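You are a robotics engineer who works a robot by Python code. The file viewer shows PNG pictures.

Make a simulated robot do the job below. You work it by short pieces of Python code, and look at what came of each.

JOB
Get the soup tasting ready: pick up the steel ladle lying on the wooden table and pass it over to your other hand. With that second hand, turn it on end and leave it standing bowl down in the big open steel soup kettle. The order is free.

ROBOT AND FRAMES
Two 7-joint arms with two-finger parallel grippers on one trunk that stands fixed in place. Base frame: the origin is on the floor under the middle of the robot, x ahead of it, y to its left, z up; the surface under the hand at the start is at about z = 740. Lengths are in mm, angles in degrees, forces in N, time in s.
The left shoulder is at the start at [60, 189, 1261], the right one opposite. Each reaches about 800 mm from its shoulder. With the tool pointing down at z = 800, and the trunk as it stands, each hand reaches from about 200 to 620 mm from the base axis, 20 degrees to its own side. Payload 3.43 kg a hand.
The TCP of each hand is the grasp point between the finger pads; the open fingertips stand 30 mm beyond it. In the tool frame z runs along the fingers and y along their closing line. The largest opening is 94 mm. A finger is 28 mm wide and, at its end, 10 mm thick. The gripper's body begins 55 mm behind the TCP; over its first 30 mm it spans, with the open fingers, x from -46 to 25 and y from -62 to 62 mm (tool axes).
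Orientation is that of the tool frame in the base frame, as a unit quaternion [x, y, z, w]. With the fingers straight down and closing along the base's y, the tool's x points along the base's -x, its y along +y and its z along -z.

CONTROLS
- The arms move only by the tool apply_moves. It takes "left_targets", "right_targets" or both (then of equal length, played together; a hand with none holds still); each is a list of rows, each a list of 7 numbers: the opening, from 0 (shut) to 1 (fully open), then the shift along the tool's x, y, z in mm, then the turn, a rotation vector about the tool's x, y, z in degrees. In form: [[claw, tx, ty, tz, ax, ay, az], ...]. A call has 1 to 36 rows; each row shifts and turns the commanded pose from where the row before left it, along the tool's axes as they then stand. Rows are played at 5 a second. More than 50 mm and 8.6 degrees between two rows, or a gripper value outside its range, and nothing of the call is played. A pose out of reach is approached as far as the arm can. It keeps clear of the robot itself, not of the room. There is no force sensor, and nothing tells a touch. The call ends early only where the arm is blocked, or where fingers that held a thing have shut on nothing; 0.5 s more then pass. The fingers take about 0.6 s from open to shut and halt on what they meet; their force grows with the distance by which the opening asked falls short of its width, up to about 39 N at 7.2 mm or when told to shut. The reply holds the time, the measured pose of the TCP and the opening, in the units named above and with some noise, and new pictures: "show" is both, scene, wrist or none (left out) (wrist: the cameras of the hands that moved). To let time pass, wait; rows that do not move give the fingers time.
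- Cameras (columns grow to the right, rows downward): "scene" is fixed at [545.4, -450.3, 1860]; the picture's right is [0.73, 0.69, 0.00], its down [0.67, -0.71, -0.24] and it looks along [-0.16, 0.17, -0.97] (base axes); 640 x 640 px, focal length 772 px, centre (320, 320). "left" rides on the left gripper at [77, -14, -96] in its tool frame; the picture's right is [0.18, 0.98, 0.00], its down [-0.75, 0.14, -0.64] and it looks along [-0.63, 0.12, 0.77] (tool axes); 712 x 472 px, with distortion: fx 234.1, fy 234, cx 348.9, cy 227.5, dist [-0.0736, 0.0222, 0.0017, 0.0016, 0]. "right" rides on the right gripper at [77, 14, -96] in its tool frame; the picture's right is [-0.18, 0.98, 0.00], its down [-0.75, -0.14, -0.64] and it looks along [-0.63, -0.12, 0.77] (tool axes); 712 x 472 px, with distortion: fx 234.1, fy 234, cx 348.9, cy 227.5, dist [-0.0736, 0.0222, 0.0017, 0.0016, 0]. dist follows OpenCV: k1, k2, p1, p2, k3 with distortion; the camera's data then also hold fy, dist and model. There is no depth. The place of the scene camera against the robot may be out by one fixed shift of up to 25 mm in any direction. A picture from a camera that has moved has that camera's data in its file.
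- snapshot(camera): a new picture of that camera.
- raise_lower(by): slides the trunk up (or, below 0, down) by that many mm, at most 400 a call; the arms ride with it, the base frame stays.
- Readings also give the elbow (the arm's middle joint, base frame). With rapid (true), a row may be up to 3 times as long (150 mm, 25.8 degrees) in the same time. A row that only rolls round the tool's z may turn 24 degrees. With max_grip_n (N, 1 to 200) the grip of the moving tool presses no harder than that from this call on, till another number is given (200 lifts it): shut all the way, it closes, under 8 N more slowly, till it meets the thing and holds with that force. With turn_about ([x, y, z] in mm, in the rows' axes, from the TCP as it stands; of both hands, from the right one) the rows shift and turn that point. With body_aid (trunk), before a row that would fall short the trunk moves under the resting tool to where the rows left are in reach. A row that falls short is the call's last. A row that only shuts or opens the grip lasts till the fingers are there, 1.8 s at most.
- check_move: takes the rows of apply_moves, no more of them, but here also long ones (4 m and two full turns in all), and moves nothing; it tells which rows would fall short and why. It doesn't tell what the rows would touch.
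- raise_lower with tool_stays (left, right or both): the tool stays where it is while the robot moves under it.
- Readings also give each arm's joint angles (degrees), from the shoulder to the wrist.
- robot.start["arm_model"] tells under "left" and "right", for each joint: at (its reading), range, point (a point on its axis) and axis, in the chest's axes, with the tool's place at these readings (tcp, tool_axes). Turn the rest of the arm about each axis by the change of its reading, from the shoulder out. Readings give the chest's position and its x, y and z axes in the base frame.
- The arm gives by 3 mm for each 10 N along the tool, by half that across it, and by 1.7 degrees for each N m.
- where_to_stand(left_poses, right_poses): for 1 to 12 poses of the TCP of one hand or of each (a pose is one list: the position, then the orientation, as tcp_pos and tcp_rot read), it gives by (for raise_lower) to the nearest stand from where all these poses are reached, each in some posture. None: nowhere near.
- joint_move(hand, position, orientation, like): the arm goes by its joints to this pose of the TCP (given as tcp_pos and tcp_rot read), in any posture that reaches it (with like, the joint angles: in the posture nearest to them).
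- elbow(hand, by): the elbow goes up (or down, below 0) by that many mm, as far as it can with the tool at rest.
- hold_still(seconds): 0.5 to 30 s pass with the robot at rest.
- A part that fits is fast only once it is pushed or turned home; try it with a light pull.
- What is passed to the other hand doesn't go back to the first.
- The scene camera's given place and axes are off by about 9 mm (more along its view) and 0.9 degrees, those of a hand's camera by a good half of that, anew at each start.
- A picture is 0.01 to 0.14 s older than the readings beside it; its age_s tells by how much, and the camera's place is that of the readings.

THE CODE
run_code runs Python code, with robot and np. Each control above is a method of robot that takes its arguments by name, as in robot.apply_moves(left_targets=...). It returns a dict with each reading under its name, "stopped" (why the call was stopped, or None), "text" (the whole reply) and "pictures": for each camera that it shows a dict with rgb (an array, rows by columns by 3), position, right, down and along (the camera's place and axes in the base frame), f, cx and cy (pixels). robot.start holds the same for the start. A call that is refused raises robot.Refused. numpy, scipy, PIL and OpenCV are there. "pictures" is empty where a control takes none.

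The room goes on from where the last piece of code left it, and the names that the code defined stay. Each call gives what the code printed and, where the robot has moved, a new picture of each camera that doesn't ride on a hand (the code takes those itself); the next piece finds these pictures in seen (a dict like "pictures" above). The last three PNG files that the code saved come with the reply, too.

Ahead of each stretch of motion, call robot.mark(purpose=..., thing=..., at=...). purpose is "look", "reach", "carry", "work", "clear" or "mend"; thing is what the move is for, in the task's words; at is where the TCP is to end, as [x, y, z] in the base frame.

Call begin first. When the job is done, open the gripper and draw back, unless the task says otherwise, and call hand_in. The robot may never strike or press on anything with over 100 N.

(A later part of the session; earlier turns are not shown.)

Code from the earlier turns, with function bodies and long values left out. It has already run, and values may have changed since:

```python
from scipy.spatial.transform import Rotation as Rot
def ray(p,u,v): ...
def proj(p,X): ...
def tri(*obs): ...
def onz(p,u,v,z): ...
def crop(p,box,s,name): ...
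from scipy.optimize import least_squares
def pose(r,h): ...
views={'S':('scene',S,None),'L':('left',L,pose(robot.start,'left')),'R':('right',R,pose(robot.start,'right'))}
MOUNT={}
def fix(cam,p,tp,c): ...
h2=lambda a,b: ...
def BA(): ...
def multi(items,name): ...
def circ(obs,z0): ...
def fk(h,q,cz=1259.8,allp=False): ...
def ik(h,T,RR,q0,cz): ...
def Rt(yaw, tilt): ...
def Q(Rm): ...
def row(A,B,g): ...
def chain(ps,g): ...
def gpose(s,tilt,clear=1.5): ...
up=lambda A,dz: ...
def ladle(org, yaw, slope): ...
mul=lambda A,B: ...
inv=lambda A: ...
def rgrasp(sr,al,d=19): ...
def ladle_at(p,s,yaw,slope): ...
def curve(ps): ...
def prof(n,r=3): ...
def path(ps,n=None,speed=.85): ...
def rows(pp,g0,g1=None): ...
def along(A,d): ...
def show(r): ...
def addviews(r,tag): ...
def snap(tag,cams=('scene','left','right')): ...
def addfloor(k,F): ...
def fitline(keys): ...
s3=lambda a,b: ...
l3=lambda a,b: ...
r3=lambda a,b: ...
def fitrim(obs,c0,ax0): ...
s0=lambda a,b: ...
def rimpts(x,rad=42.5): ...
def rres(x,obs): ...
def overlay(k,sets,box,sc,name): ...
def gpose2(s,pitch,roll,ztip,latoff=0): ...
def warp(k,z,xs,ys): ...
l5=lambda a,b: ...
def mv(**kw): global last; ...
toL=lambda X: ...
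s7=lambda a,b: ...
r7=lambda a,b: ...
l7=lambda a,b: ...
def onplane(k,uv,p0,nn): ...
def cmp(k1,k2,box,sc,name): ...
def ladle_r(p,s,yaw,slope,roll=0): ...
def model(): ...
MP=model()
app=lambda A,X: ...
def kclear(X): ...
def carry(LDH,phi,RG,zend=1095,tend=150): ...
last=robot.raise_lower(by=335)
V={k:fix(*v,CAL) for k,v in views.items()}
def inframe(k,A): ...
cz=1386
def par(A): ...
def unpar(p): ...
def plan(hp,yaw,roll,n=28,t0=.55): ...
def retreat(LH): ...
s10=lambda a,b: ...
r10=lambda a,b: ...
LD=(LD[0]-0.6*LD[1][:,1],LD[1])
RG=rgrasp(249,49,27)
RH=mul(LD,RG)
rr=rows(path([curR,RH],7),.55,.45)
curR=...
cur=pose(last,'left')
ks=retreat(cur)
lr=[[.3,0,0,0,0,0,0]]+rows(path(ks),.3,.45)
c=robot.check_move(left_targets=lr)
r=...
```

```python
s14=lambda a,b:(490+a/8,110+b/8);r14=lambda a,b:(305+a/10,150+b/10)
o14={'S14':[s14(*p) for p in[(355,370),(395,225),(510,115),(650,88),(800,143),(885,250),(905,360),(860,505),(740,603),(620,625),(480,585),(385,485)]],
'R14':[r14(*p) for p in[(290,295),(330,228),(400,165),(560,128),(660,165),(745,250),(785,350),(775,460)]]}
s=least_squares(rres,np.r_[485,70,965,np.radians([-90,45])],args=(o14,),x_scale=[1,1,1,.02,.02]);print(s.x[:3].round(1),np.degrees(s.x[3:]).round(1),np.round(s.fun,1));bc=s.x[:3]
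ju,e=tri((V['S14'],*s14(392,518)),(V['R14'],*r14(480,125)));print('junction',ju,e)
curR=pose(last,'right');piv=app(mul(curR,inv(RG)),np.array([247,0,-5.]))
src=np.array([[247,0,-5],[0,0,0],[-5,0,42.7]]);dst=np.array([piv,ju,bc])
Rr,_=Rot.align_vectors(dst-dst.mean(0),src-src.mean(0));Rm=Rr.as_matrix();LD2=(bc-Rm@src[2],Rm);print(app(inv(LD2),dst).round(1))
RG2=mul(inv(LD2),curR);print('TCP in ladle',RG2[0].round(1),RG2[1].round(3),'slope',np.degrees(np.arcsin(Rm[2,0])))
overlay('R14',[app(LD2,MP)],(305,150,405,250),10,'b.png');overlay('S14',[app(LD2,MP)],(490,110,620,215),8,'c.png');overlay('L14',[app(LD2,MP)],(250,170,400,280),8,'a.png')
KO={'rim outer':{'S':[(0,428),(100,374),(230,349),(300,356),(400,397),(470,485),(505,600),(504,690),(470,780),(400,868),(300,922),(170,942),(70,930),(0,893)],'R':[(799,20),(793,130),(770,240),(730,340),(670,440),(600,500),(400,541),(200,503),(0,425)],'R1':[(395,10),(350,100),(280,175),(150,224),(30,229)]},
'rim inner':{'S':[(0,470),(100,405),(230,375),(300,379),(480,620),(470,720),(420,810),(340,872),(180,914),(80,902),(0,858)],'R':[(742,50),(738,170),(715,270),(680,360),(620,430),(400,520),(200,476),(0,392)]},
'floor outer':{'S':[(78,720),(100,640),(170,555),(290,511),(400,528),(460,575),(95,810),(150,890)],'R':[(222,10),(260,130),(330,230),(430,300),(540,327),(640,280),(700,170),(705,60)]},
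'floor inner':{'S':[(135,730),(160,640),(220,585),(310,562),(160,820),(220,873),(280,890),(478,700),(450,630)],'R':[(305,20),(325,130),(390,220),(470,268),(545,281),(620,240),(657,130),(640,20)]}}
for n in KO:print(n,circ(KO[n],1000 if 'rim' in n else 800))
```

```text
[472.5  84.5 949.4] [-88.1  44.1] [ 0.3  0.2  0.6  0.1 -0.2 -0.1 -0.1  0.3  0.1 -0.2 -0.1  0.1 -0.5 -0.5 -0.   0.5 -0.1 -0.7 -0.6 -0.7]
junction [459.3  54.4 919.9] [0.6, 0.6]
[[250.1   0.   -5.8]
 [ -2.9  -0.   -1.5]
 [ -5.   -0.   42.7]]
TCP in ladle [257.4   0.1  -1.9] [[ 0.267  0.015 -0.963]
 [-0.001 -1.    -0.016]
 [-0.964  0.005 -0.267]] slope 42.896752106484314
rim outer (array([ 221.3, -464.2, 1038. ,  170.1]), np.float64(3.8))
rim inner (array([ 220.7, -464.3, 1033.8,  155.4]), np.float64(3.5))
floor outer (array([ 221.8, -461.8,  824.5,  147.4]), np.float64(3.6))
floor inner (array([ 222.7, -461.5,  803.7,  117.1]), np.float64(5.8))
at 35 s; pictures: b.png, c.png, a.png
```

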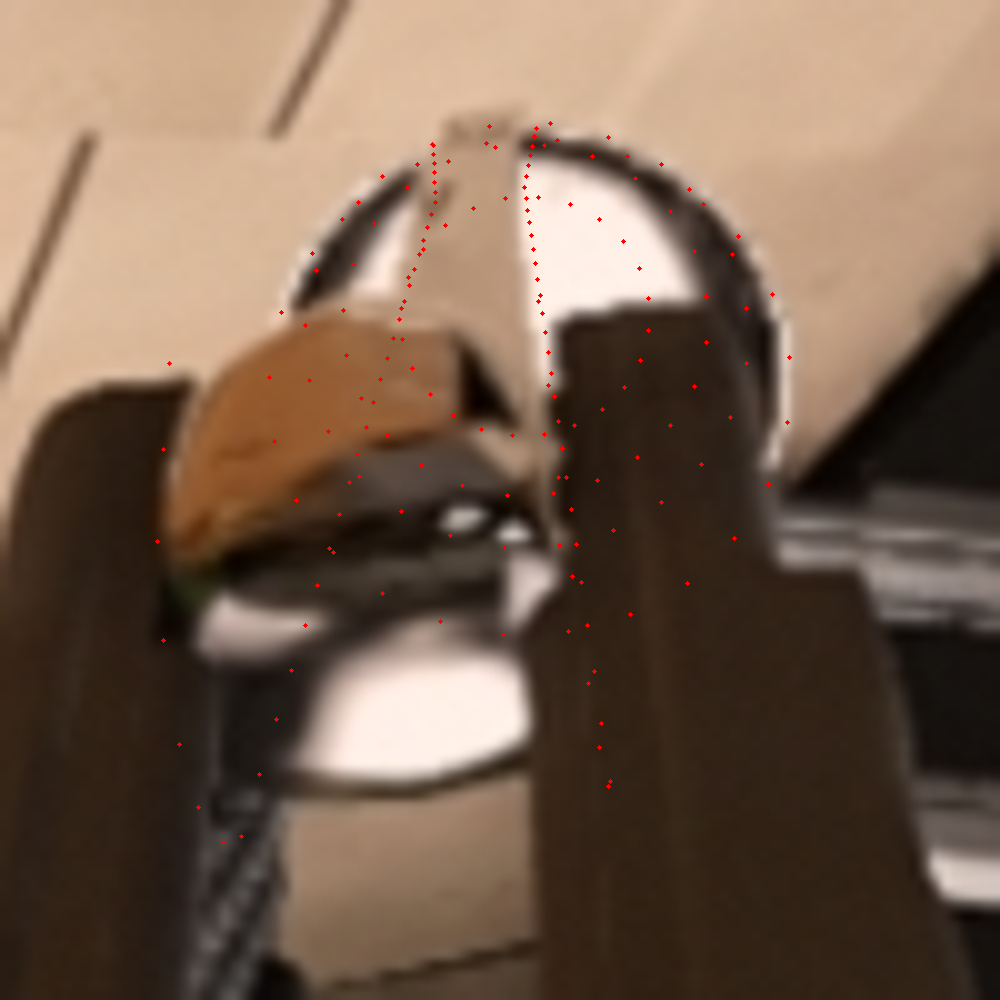

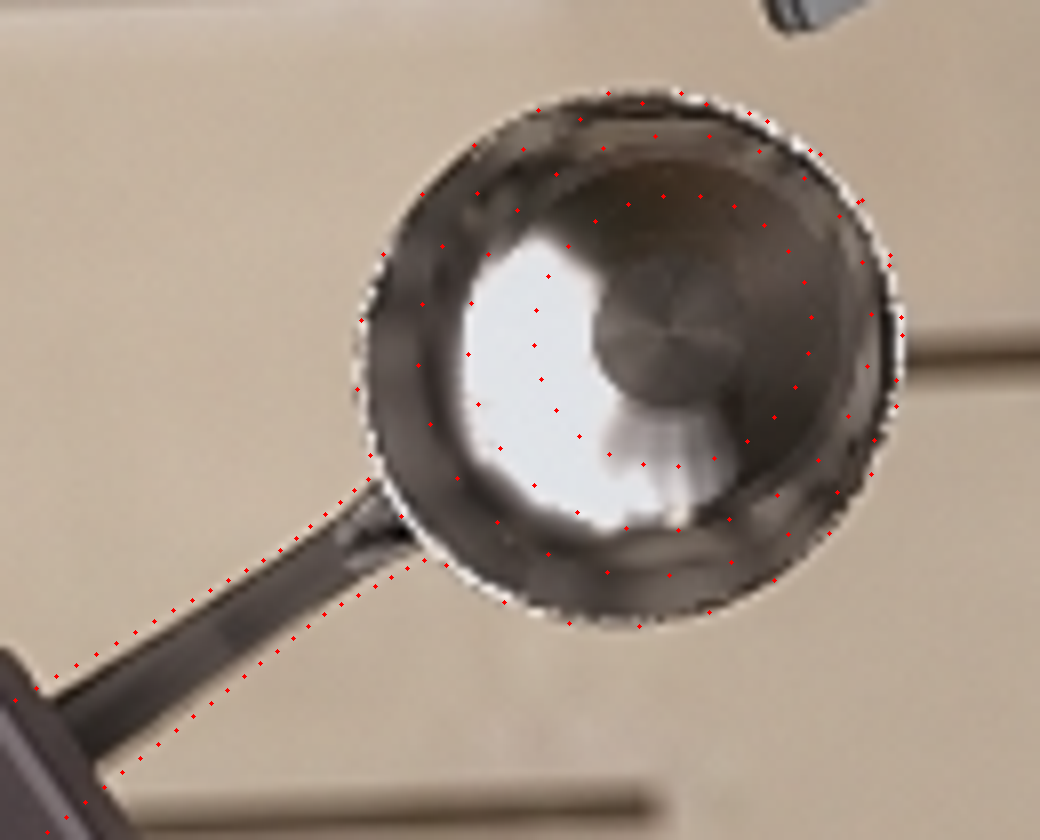

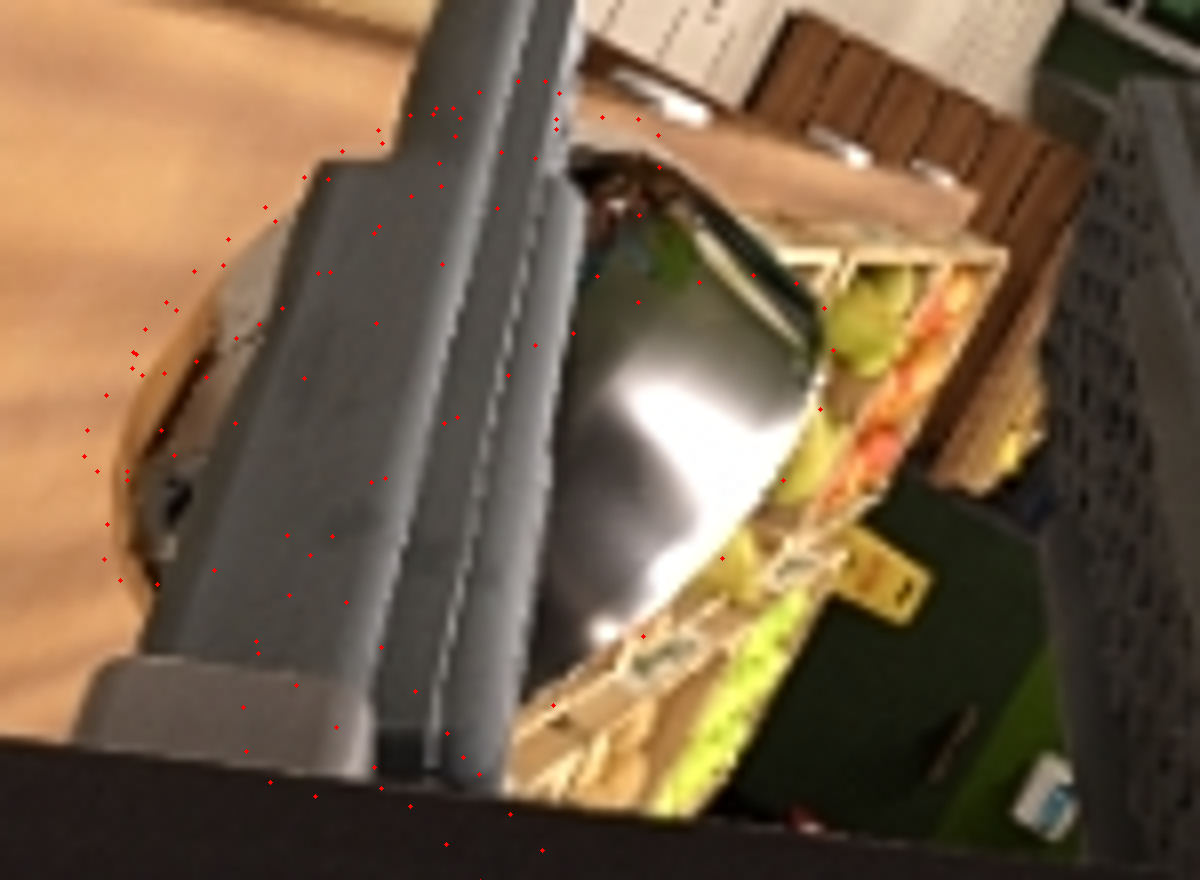

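```python
KC=np.array([221.2,-463.8]);RG2=(np.array([256,0.1,-2.]),RG2[1]);phi=-70
u=np.array([np.cos(np.radians(phi)),np.sin(np.radians(phi))]);W=lambda t,z:np.r_[KC+t*u,z]
def tp(p,yaw,slope,roll=0): return np.array(p,float),ladle_r([0,0,0],0,yaw,slope,roll)[1]@RG2[1]
ks=[curR,tp([440,-165,1215],-88,68,5),tp([385,-255,1350],-78,88),tp([285,-400,1378],-72,94),tp(W(70,1335),phi,92),tp(W(125,1230),phi,84),tp(W(156,1116),phi,77.5)]
pp=path(ks,speed=.8);print(len(pp))
rr=rows(pp,0);print(robot.check_move(right_targets=rr+[row(pp[-1],tp(W(167,1078),phi,77),0)])['text'])
q2=np.array(last['right_joint angles'])
for A in pp[::2]:
    q2,e=ik('right',*A,q2,cz);X=app(mul(A,inv(RG2)),MP);c=kclear(X);print(A[0].round(),q2.round(),round(e,1),c[:74].min().round(),c[74:].min().round(),X[:,2].min().round())
```

```text
29
every row is in reach
[ 457. -137. 1097.] [   8.   40.   41.   72.   45.   47. -120.] 0.0 227.0 400.0 902.0
[ 455. -139. 1115.] [   6.   36.   41.   75.   40.   45. -116.] 0.0 227.0 384.0 904.0
[ 450. -148. 1160.] [   3.   26.   39.   83.   27.   41. -106.] 0.0 227.0 340.0 916.0
[ 440. -164. 1213.] [ -0.  17.  36.  89.  10.  42. -95.] 0.0 235.0 283.0 943.0
[ 424. -193. 1274.] [ -1.   7.  34.  94.  -4.  47. -90.] 0.0 206.0 210.0 986.0
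[ 400. -234. 1330.] [  1.  -3.  31.  99. -14.  52. -92.] 0.0 138.0 134.0 1033.0
[ 365. -282. 1366.] [   7.  -12.   30.  105.  -19.   54. -100.] 0.0 89.0 64.0 1062.0
[ 324. -337. 1380.] [  19.  -18.   28.  112.  -21.   50. -113.] 0.0 82.0 33.0 1073.0
[ 285. -401. 1378.] [  35.  -18.   25.  116.  -18.   43. -131.] 0.0 100.0 38.0 1071.0
[ 256. -470. 1366.] [  51.  -12.   26.  112.  -12.   37. -151.] 0.0 121.0 88.0 1059.0
[ 245. -530. 1335.] [  59.   -1.   26.  104.   -7.   34. -164.] 0.0 82.0 76.0 1029.0
[ 254. -566. 1277.] [  62.   12.   27.   95.   -5.   33. -167.] 0.0 56.0 58.0 977.0
[ 267. -588. 1208.] [  62.   26.   28.   86.   -4.   33. -168.] 0.0 42.0 52.0 913.0
[ 273. -604. 1143.] [  62.   39.   27.   77.   -3.   33. -170.] 0.0 23.0 48.0 853.0
[ 275. -610. 1116.] [  63.   45.   26.   73.   -2.   34. -171.] 0.0 13.0 47.0 828.0
at 35 s; pictures: scene
```

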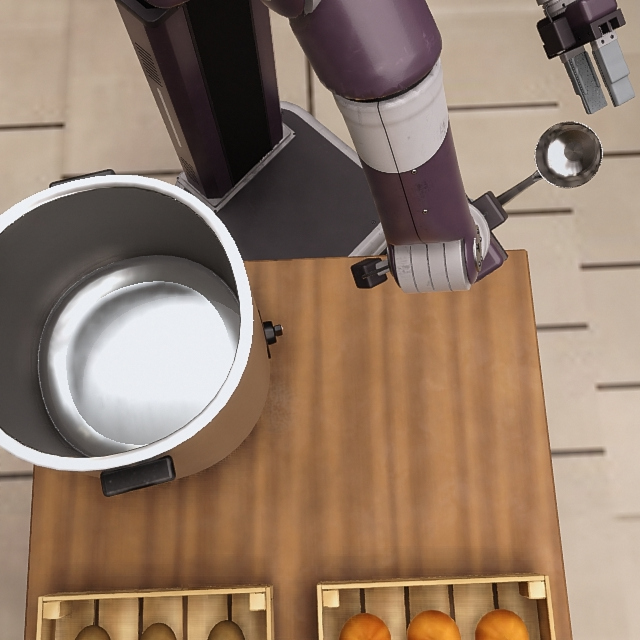

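```python
phi=-85;u=np.array([np.cos(np.radians(phi)),np.sin(np.radians(phi))]);W=lambda t,z:np.r_[KC+t*u,z]
ly=lambda A,d:(A[0],Rot.from_euler('y',-d,degrees=True).as_matrix()@A[1])
ks=[curR,ly(tp([440,-170,1215],-90,68,5),2),ly(tp([395,-270,1350],-87,88),6),ly(tp([300,-420,1382],-85,95),3),tp(W(75,1335)+[8,0,0],phi,92),tp(W(125,1230),phi,84),tp(W(156,1116),phi,77.5)]
pp=path(ks,speed=.8);rr=rows(pp,0);c=robot.check_move(right_targets=rr+[row(pp[-1],tp(W(167,1078),phi,77),0)]);print(c['text'])
q2=np.array(last['right_joint angles']);Qs=[];cs=[]
for A in pp:
    q2,e=ik('right',*A,q2,cz);k=kclear(app(mul(A,inv(RG2)),MP));Qs.append(q2);cs.append((k[:74].min(),k[74:].min()))
print(np.min(Qs,0).round(),np.max(Qs,0).round(),np.min(cs,0))
if c['text'].startswith('every') and np.min(cs,0)[1]>28 and np.min(cs,0)[0]>9:
    robot.mark(purpose='carry',thing='steel ladle',at=[float(v) for v in W(166,1088).round()])
    r=mv(right_targets=rr);print(pp[-1][0]);rs=snap('15')
    curR=pose(last,'right');th=np.linspace(0,2*np.pi,240);ring=lambda rad,z:np.c_[KC[0]+rad*np.cos(th),KC[1]+rad*np.sin(th),np.full(240,z)]
    sets=[app(mul(curR,inv(RG2)),MP),ring(155,1034),ring(117,804)]
    overlay('S15',sets,(0,270,240,480),5,'a.png');overlay('R15',sets,(240,100,480,300),5,'b.png')
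```

```text
every row is in reach
[   0.  -16.   28.   72.  -22.   33. -159.] [ 67.  42.  41. 109.  45.  50. -85.] [13.44915402 34.49533578]
stopped None
time_s 41.6
left_tcp_pos [444.9, 166.9, 988.9]
left_tcp_rot [0.65, 0.541, 0.284, 0.451]
left_gripper_width 40.8
left_joint angles [10.3, 61.0, 62.3, 72.5, -26.0, -78.6, -89.9]
left_elbow [310.0, 233.2, 1347.8]
right_tcp_pos [235.0, -619.4, 1112.2]
right_tcp_rot [0.737, -0.675, 0.011, 0.023]
right_gripper_width 19.5
right_joint angles [67.1, 43.3, 28.3, 73.2, -3.4, 32.9, -159.2]
right_elbow [165.1, -436.5, 1522.1]
right joints allow a turn about the tool's z of [330.0, -10.0]
trunk travel left (down, up) [-959.0, 31.0]
chest position [1.3, -1.1, 1386.7]
[ 234.79629587 -619.2063729  1116.        ]
at 42 s; pictures: scene, right.png, a.png, b.png
```

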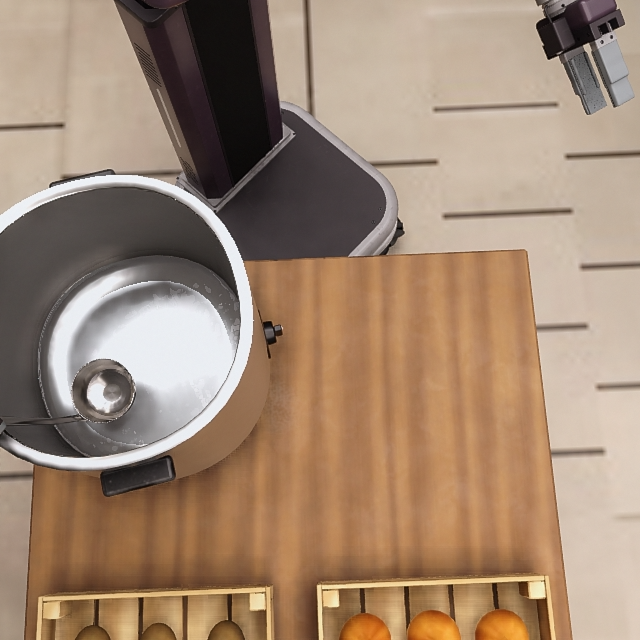

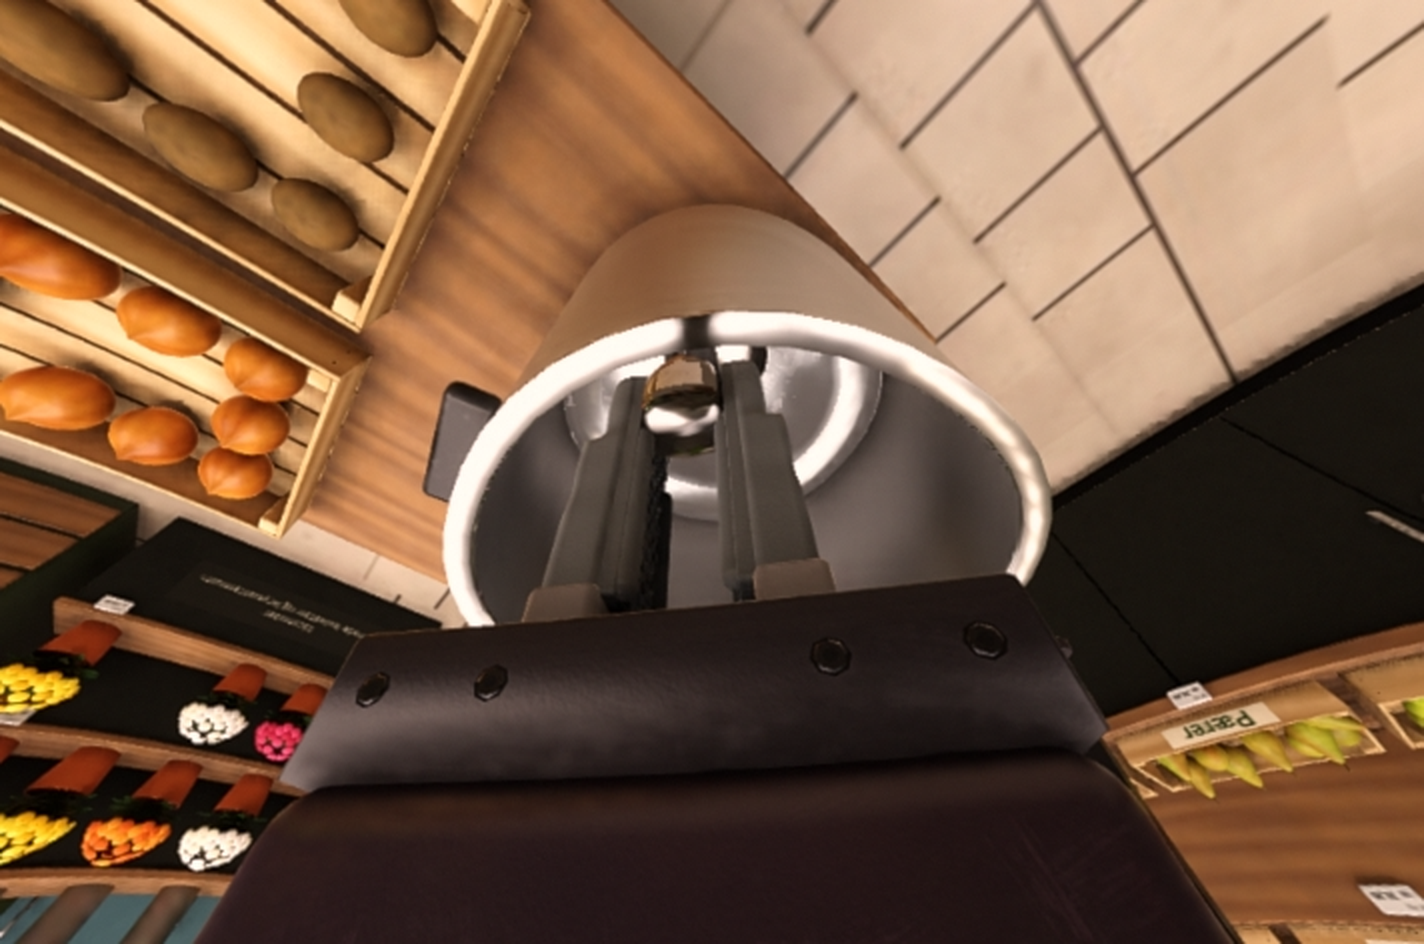

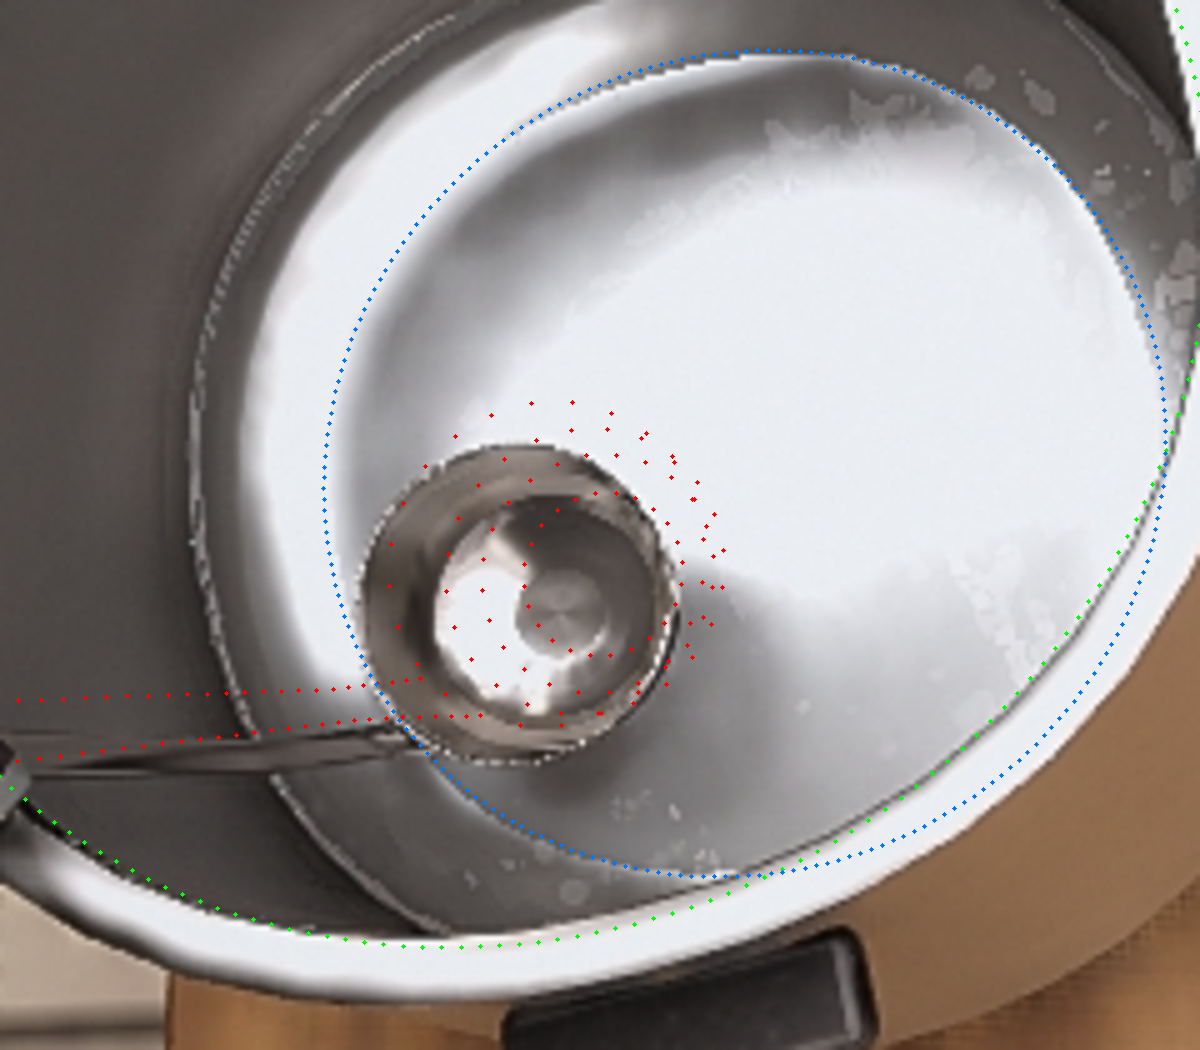

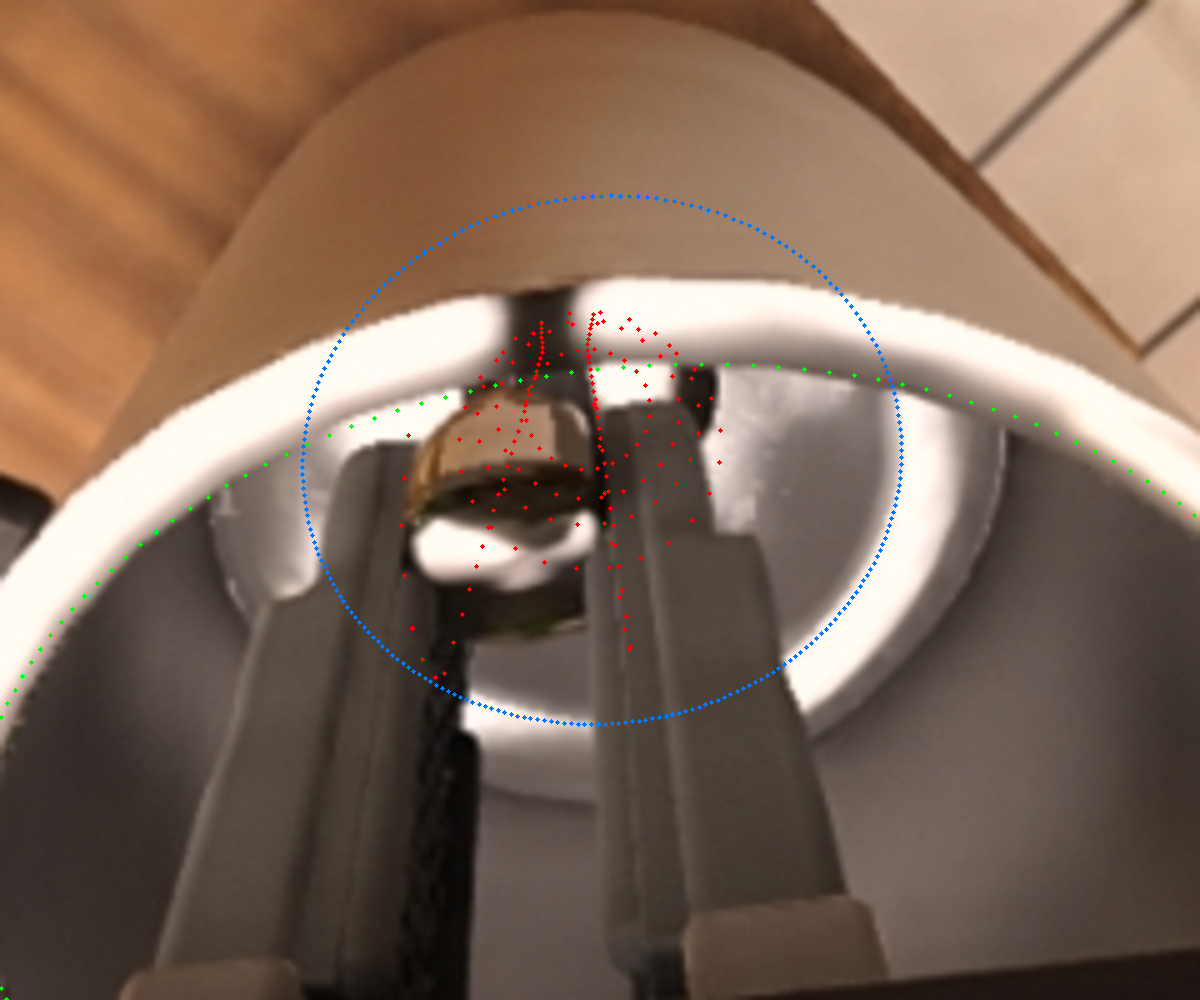

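```python
r15=lambda a,b:(2*(240+a/5),2*(100+b/5))
KO['floor outer']['R15']=[r15(*p) for p in[(213,510),(235,590),(1003,440),(985,540),(915,660),(830,728),(580,802),(480,780)]]
KO['rim inner']['R15']=[(470,540),(500,462),(580,390),(660,355),(740,346),(850,360),(950,410),(1015,480),(1018,550)]
KO['rim outer']['R15']=[(444,540),(470,452),(560,360),(660,319),(740,311),(860,330),(960,375),(1040,465),(1045,550)]
for n in KO:print(n,circ(KO[n],1000 if 'rim' in n else 800))
print('hand cams only',circ({k:KO['floor outer'][k] for k in('R','R15')},820))
s15=lambda a,b:(a/5,270+b/5)
o,d=ray(V['S15'],*s15(518,605));ts=np.arange(900,1200,.2);Xs=o+ts[:,None]*d;i=np.argmin(abs(np.linalg.norm(Xs-curR[0],axis=1)-265.5)+(Xs[:,2]>950)*1e3);bc=Xs[i]
b0=app(mul(curR,inv(RG2)),np.array([-5,0,42.7]));print(bc,b0,(bc[:2]-KC)@u)
v0,v1=[curR[1].T@(b-curR[0]) for b in(b0,bc)];dth=np.degrees(np.arctan2(v1[0],v1[2])-np.arctan2(v0[0],v0[2]));print(v0,v1,dth)
RG3=(RG2[0]+[.7,0,0],RG2[1]@Rot.from_euler('y',-dth,degrees=True).as_matrix());print(app(mul(curR,inv(RG3)),np.array([-5,0,42.7])))
F=(W(165,1089),ladle_r([0,0,0],0,phi,76)[1]@RG3[1]);X=app(mul(F,inv(RG3)),MP);print('lowest',X[:,2].min(),'handle r at rim',np.interp(1034,X[:60:2,2],np.linalg.norm(X[:60:2,:2]-KC,axis=1)),'bowl r max',np.linalg.norm(X[74:,:2]-KC,axis=1).max())
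```

```text
rim outer (array([ 221.4, -463.6, 1038.3,  169.5]), np.float64(3.7))
rim inner (array([ 220.7, -463.8, 1034.5,  155. ]), np.float64(3.7))
floor outer (array([ 221.2, -463.2,  819.5,  149.1]), np.float64(4.0))
floor inner (array([ 222.7, -461.5,  803.7,  117.1]), np.float64(5.8))
hand cams only (array([ 220.6, -464.4,  817.9,  150.4]), np.float64(3.4))
[ 225.31003045 -531.58574752  861.82370242] [ 225.17844531 -518.4761857   867.5839319 ] 67.88601504392223
[-112.85118606   -3.67964315  239.52070898] [-100.06803185   -2.77755792  245.91096562] 3.0848867770916875
[ 226.22949912 -531.62621058  861.79267142]
lowest 802.2111443170003 handle r at rim 149.51729516751868 bowl r max 99.97041962122533
at 42 s; pictures: none, as the robot has not moved
```

```python
F=(W(166,1084),F[1])
c_,T=curve([curR,F]);pp=[c_(t) for t in[0,.15,.38,.6,.77,.88,.95,1]]
robot.mark(purpose='carry',thing='steel ladle',at=[float(v) for v in F[0].round()])
r=mv(right_targets=rows(pp,0));print(F[0]);rs=snap('16')
curR=pose(last,'right');print(Rot.from_matrix(F[1].T@curR[1]).as_rotvec(degrees=True))
sets=[app(mul(curR,inv(RG3)),MP),ring(155,1034),ring(117,798)];print(sets[0][:,2].min())
overlay('S16',sets,(0,270,240,480),5,'a.png');overlay('R16',sets,(240,100,480,300),5,'b.png');cmp('R15','R16',(300,150,400,250),9,'c.png')
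```

```text
stopped None
time_s 43.3
left_tcp_pos [446.8, 168.3, 988.7]
left_tcp_rot [0.651, 0.541, 0.283, 0.451]
left_gripper_width 40.8
left_joint angles [10.2, 61.0, 62.3, 72.5, -25.9, -78.6, -89.9]
left_elbow [310.0, 233.2, 1347.8]
right_tcp_pos [235.6, -624.5, 1085.7]
right_tcp_rot [0.735, -0.677, -0.016, -0.007]
right_gripper_width 19.5
right_joint angles [68.2, 51.8, 25.2, 66.1, -0.1, 38.8, -162.9]
right_elbow [166.4, -457.1, 1486.5]
right joints allow a turn about the tool's z of [330.0, -10.0]
trunk travel left (down, up) [-960.0, 30.0]
chest position [2.6, -0.5, 1386.3]
[ 235.6678533  -629.16831988 1084.        ]
[ 0.28372655 -0.31801865  0.19230505]
799.4203191134318
at 43 s; pictures: scene, a.png, b.png, c.png
```

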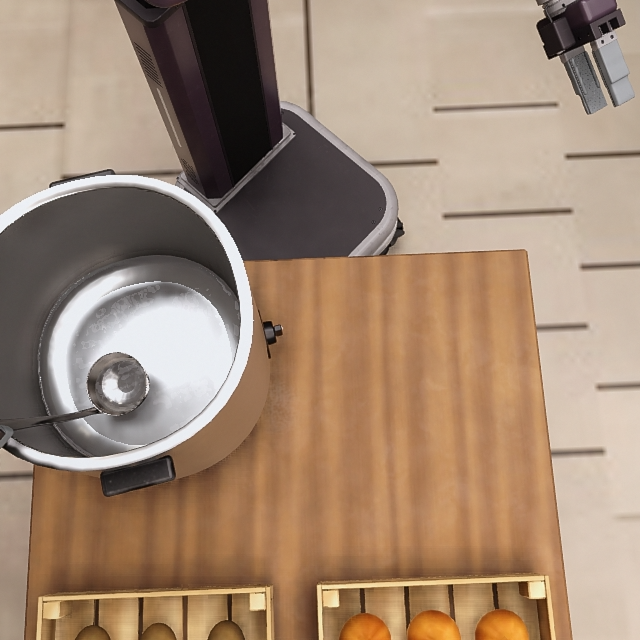

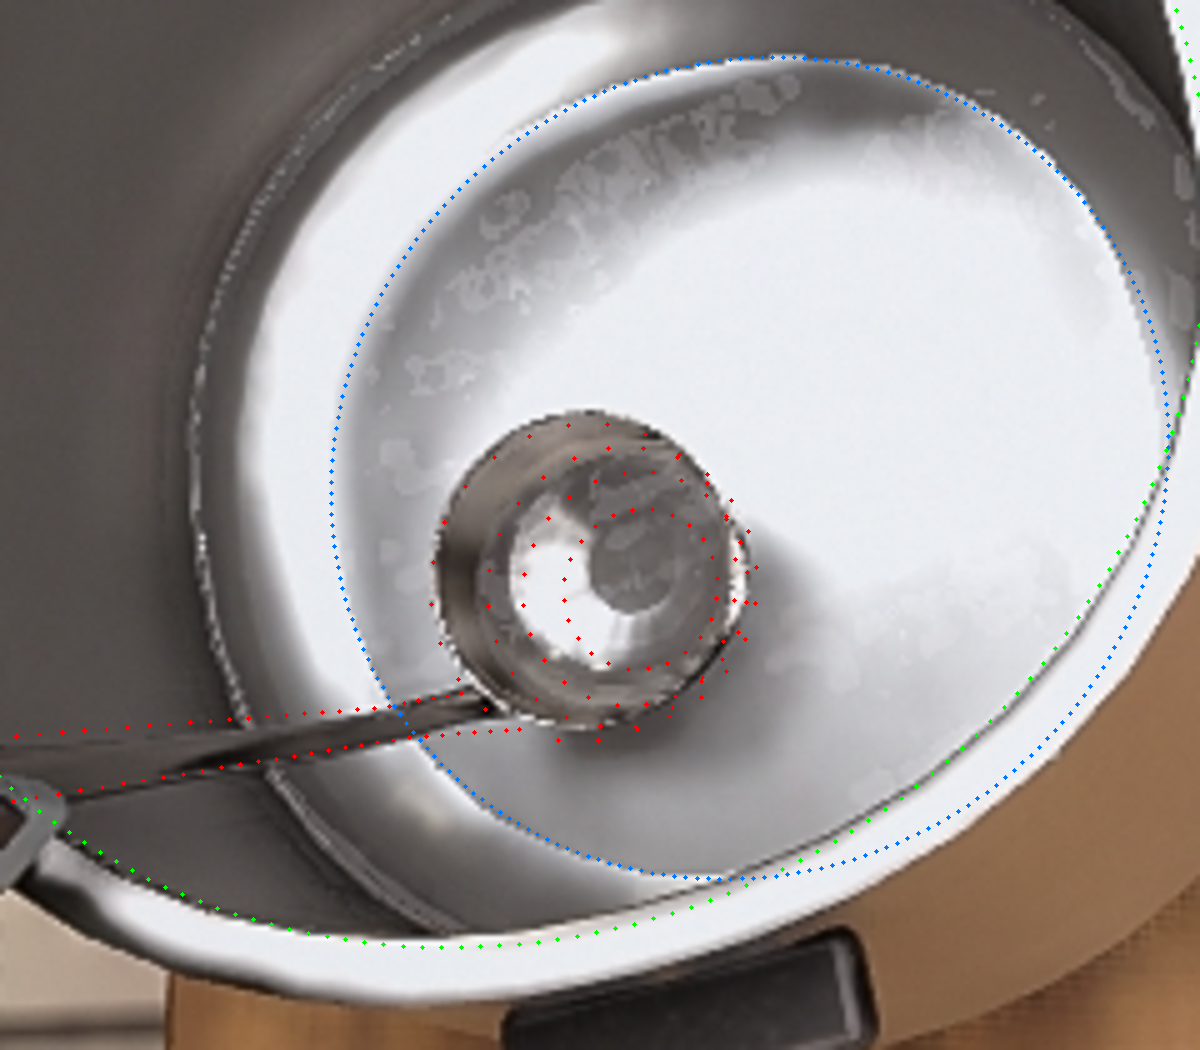

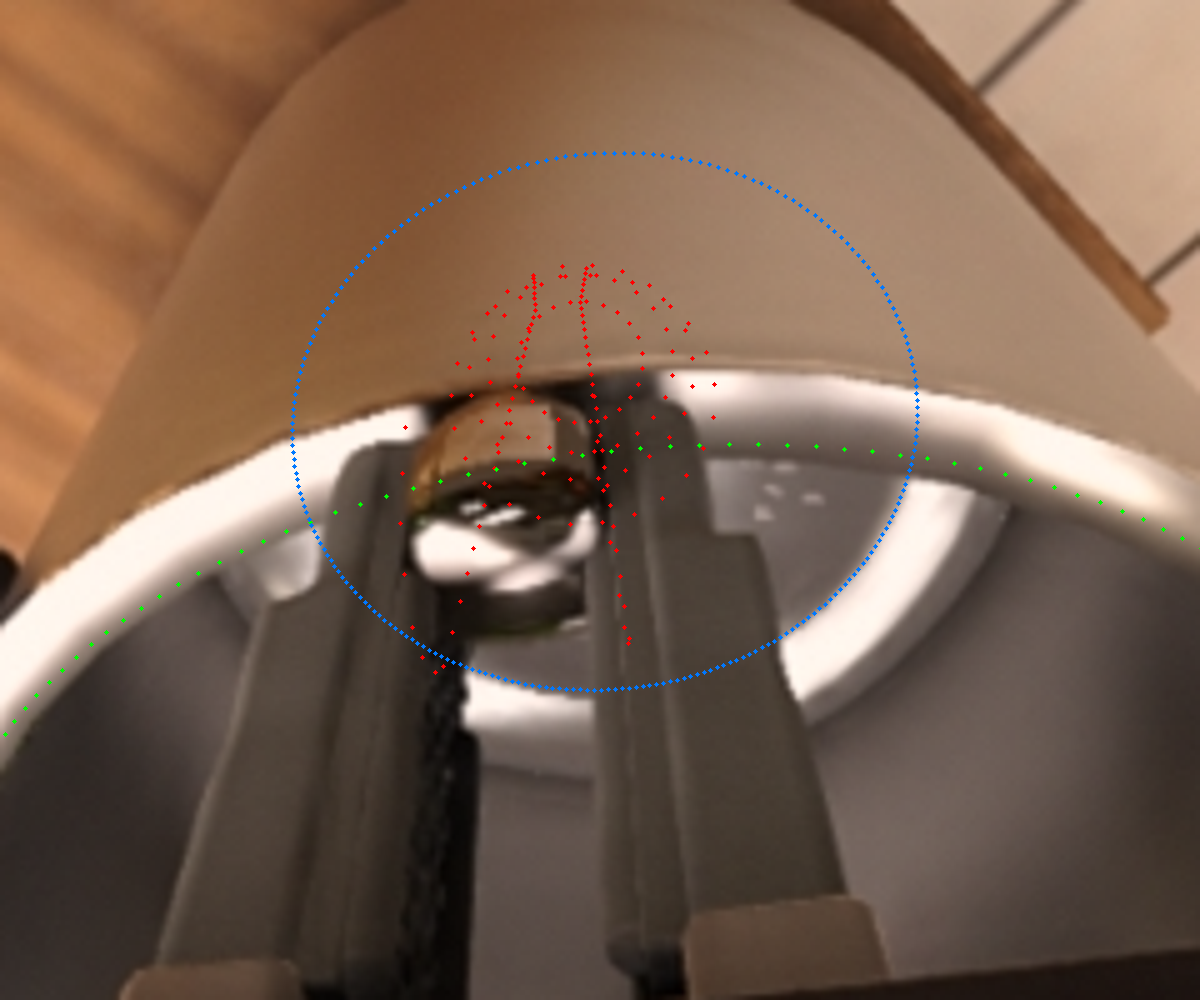

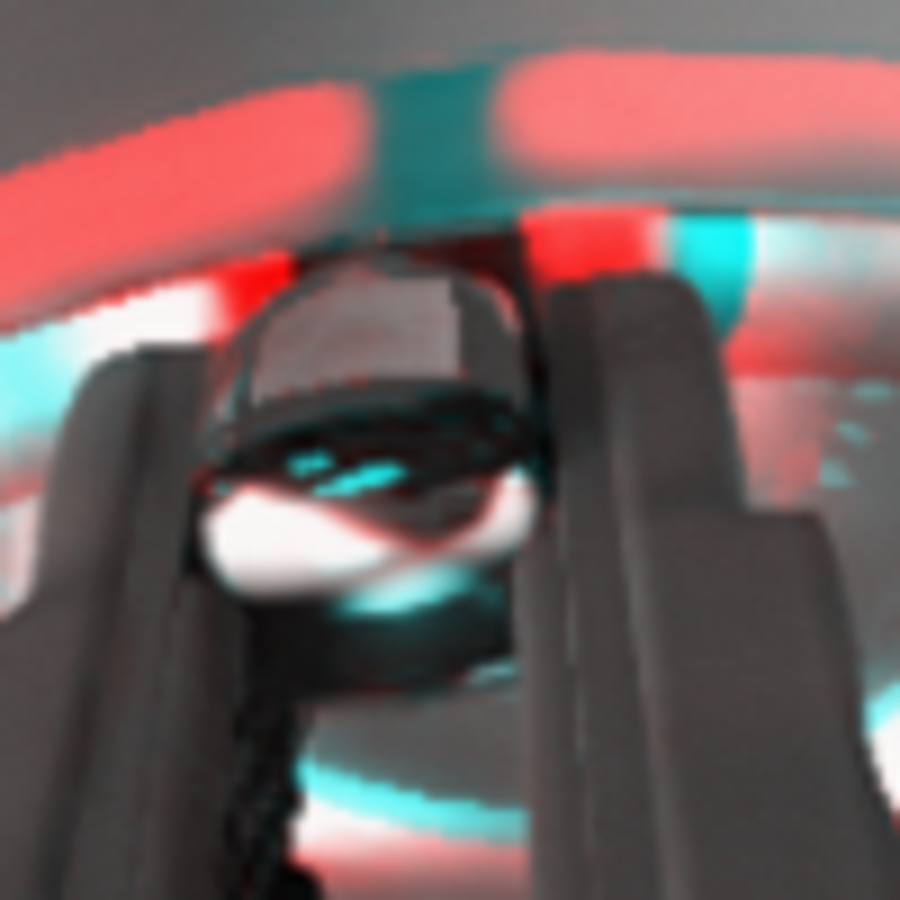

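```python
print(views['R16'][1]['position'])
rs=snap('17');print(views['R17'][1]['position'],views['L17'][1]['position'],views['L16'][1]['position'],views['L15'][1]['position'],views['L14'][1]['position'])
print('cam at target',F[0]+F[1]@MOUNT['right'][0],'cam at reading',curR[0]+curR[1]@MOUNT['right'][0])
cmp('S9','S17',(0,160,310,510),3,'a.png');cmp('S16','S17',(0,320,200,480),5,'b.png');cmp('R16','R17',(200,80,540,330),3,'c.png')
```

```text
[ 230.3 -704.  1180. ]
[ 230.3 -704.  1180. ] [ 375.7  269.8 1009.7] [ 375.7  269.8 1009.7] [ 376.6  270.9 1010.6] [ 376.9  270.5 1010. ]
cam at target [ 229.76834258 -709.59245833 1178.36277724] cam at reading [ 229.0003472  -705.45599589 1179.56027547]
at 43 s; pictures: a.png, b.png, c.png
```

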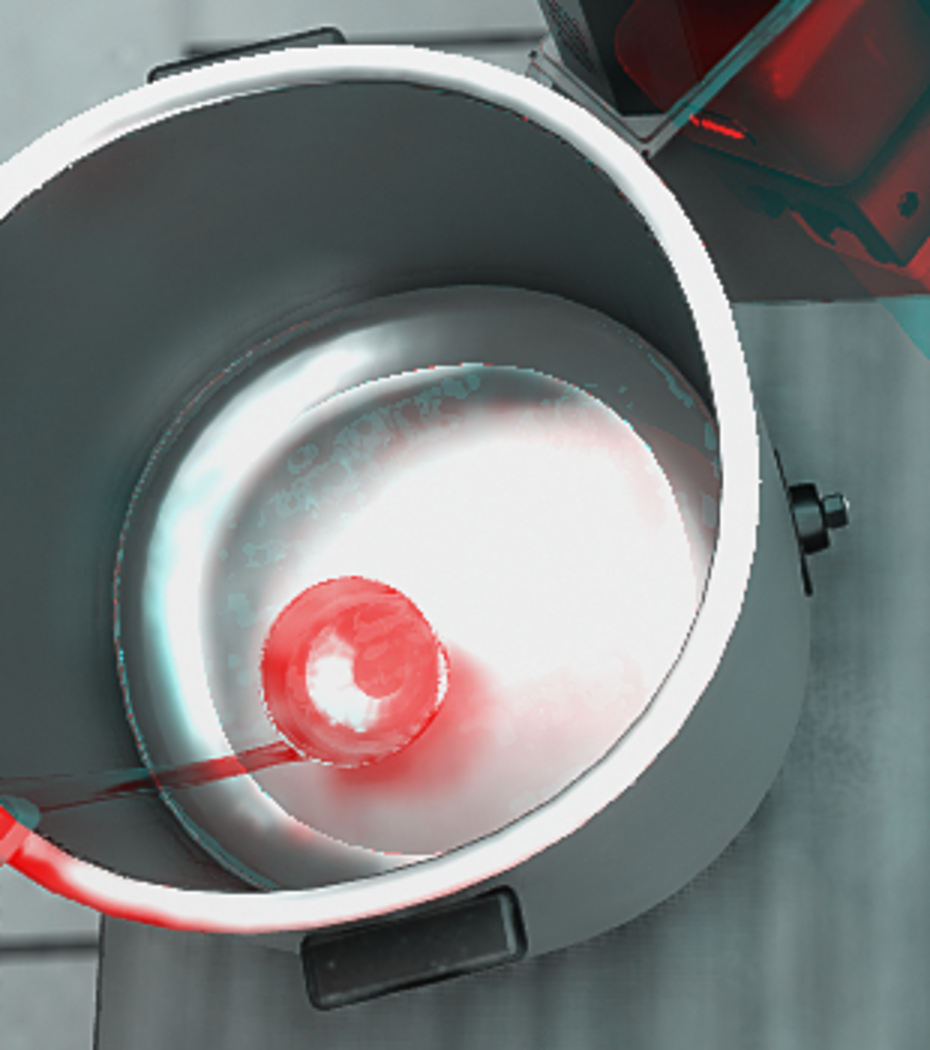

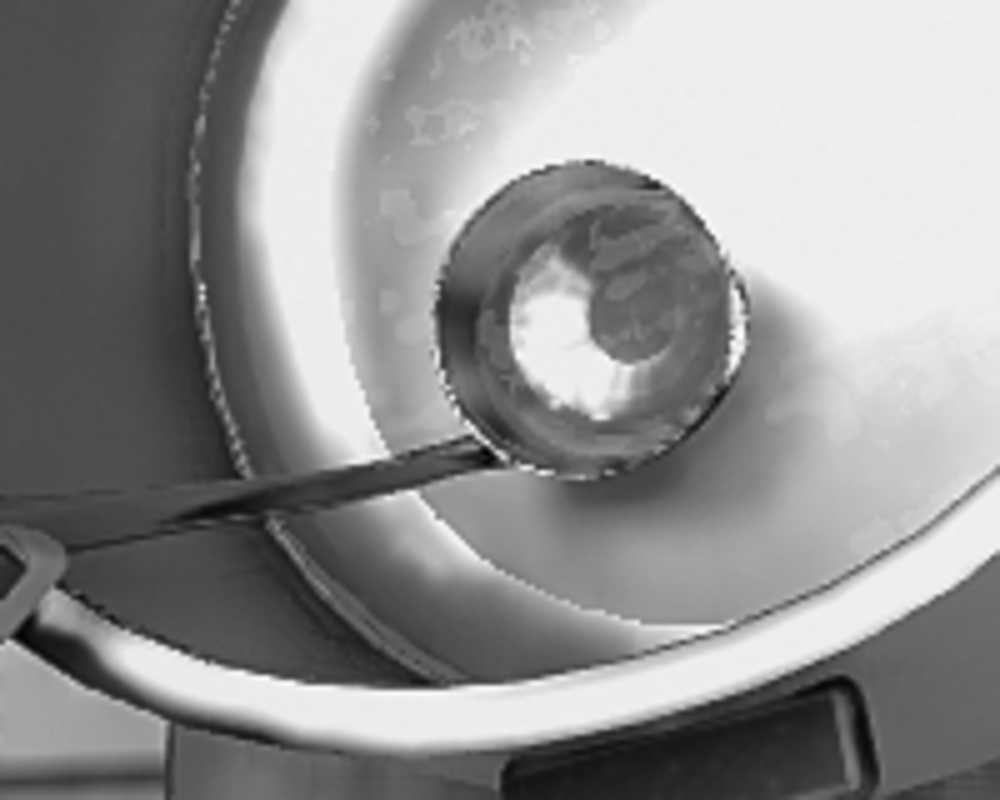

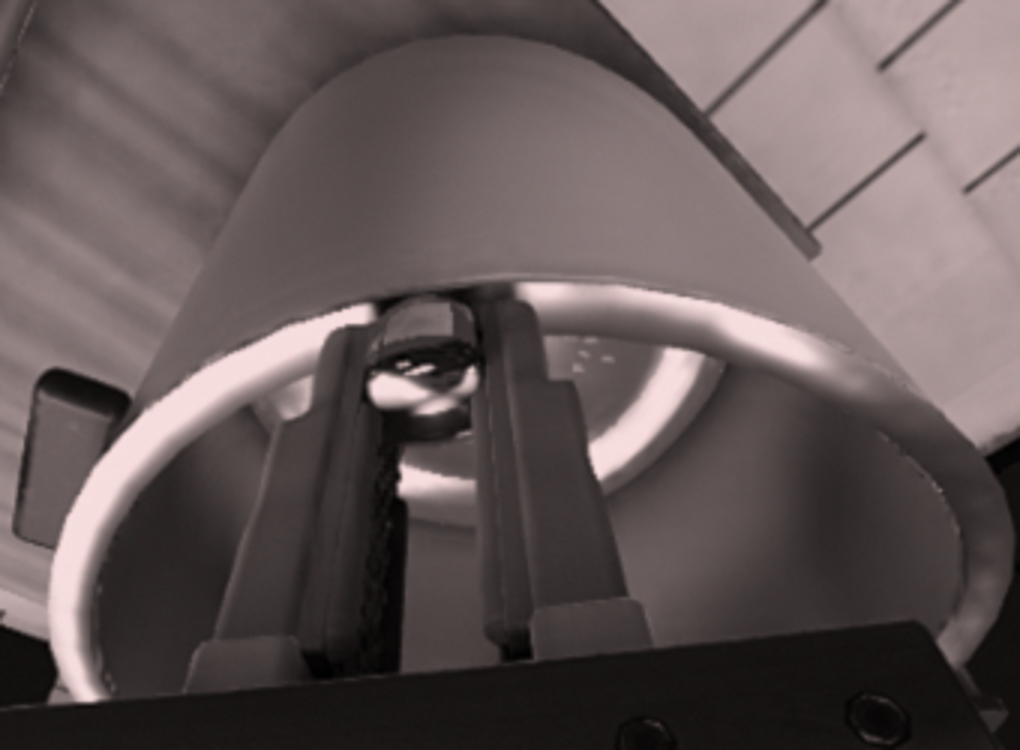

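```python
robot.mark(purpose='clear',thing='steel ladle',at=[236,-626,1083])
r=mv(right_targets=[[0,0,0,2.5,0,0,0],[.25,0,0,0,0,0,0],[.33,0,0,0,0,0,0],[.45,0,0,0,0,0,0]]);rs=snap('18')
cmp('S17','S18',(0,320,200,480),5,'b.png');crop(V['R18'],(240,100,480,300),5,'a.png')
```

```text
stopped None
time_s 44.6
left_tcp_pos [445.6, 166.4, 989.4]
left_tcp_rot [0.651, 0.541, 0.285, 0.451]
left_gripper_width 40.8
left_joint angles [10.0, 61.1, 62.3, 72.4, -25.7, -78.6, -89.9]
left_elbow [307.2, 235.0, 1348.9]
right_tcp_pos [236.5, -629.5, 1082.1]
right_tcp_rot [0.735, -0.678, -0.016, -0.004]
right_gripper_width 42.7
right_joint angles [68.1, 52.6, 25.1, 65.4, -0.5, 38.8, -162.4]
right_elbow [168.7, -458.3, 1484.5]
right joints allow a turn about the tool's z of [330.0, -10.0]
trunk travel left (down, up) [-960.0, 30.0]
chest position [1.5, -1.0, 1385.8]
at 45 s; pictures: scene, right.png, b.png, a.png
```

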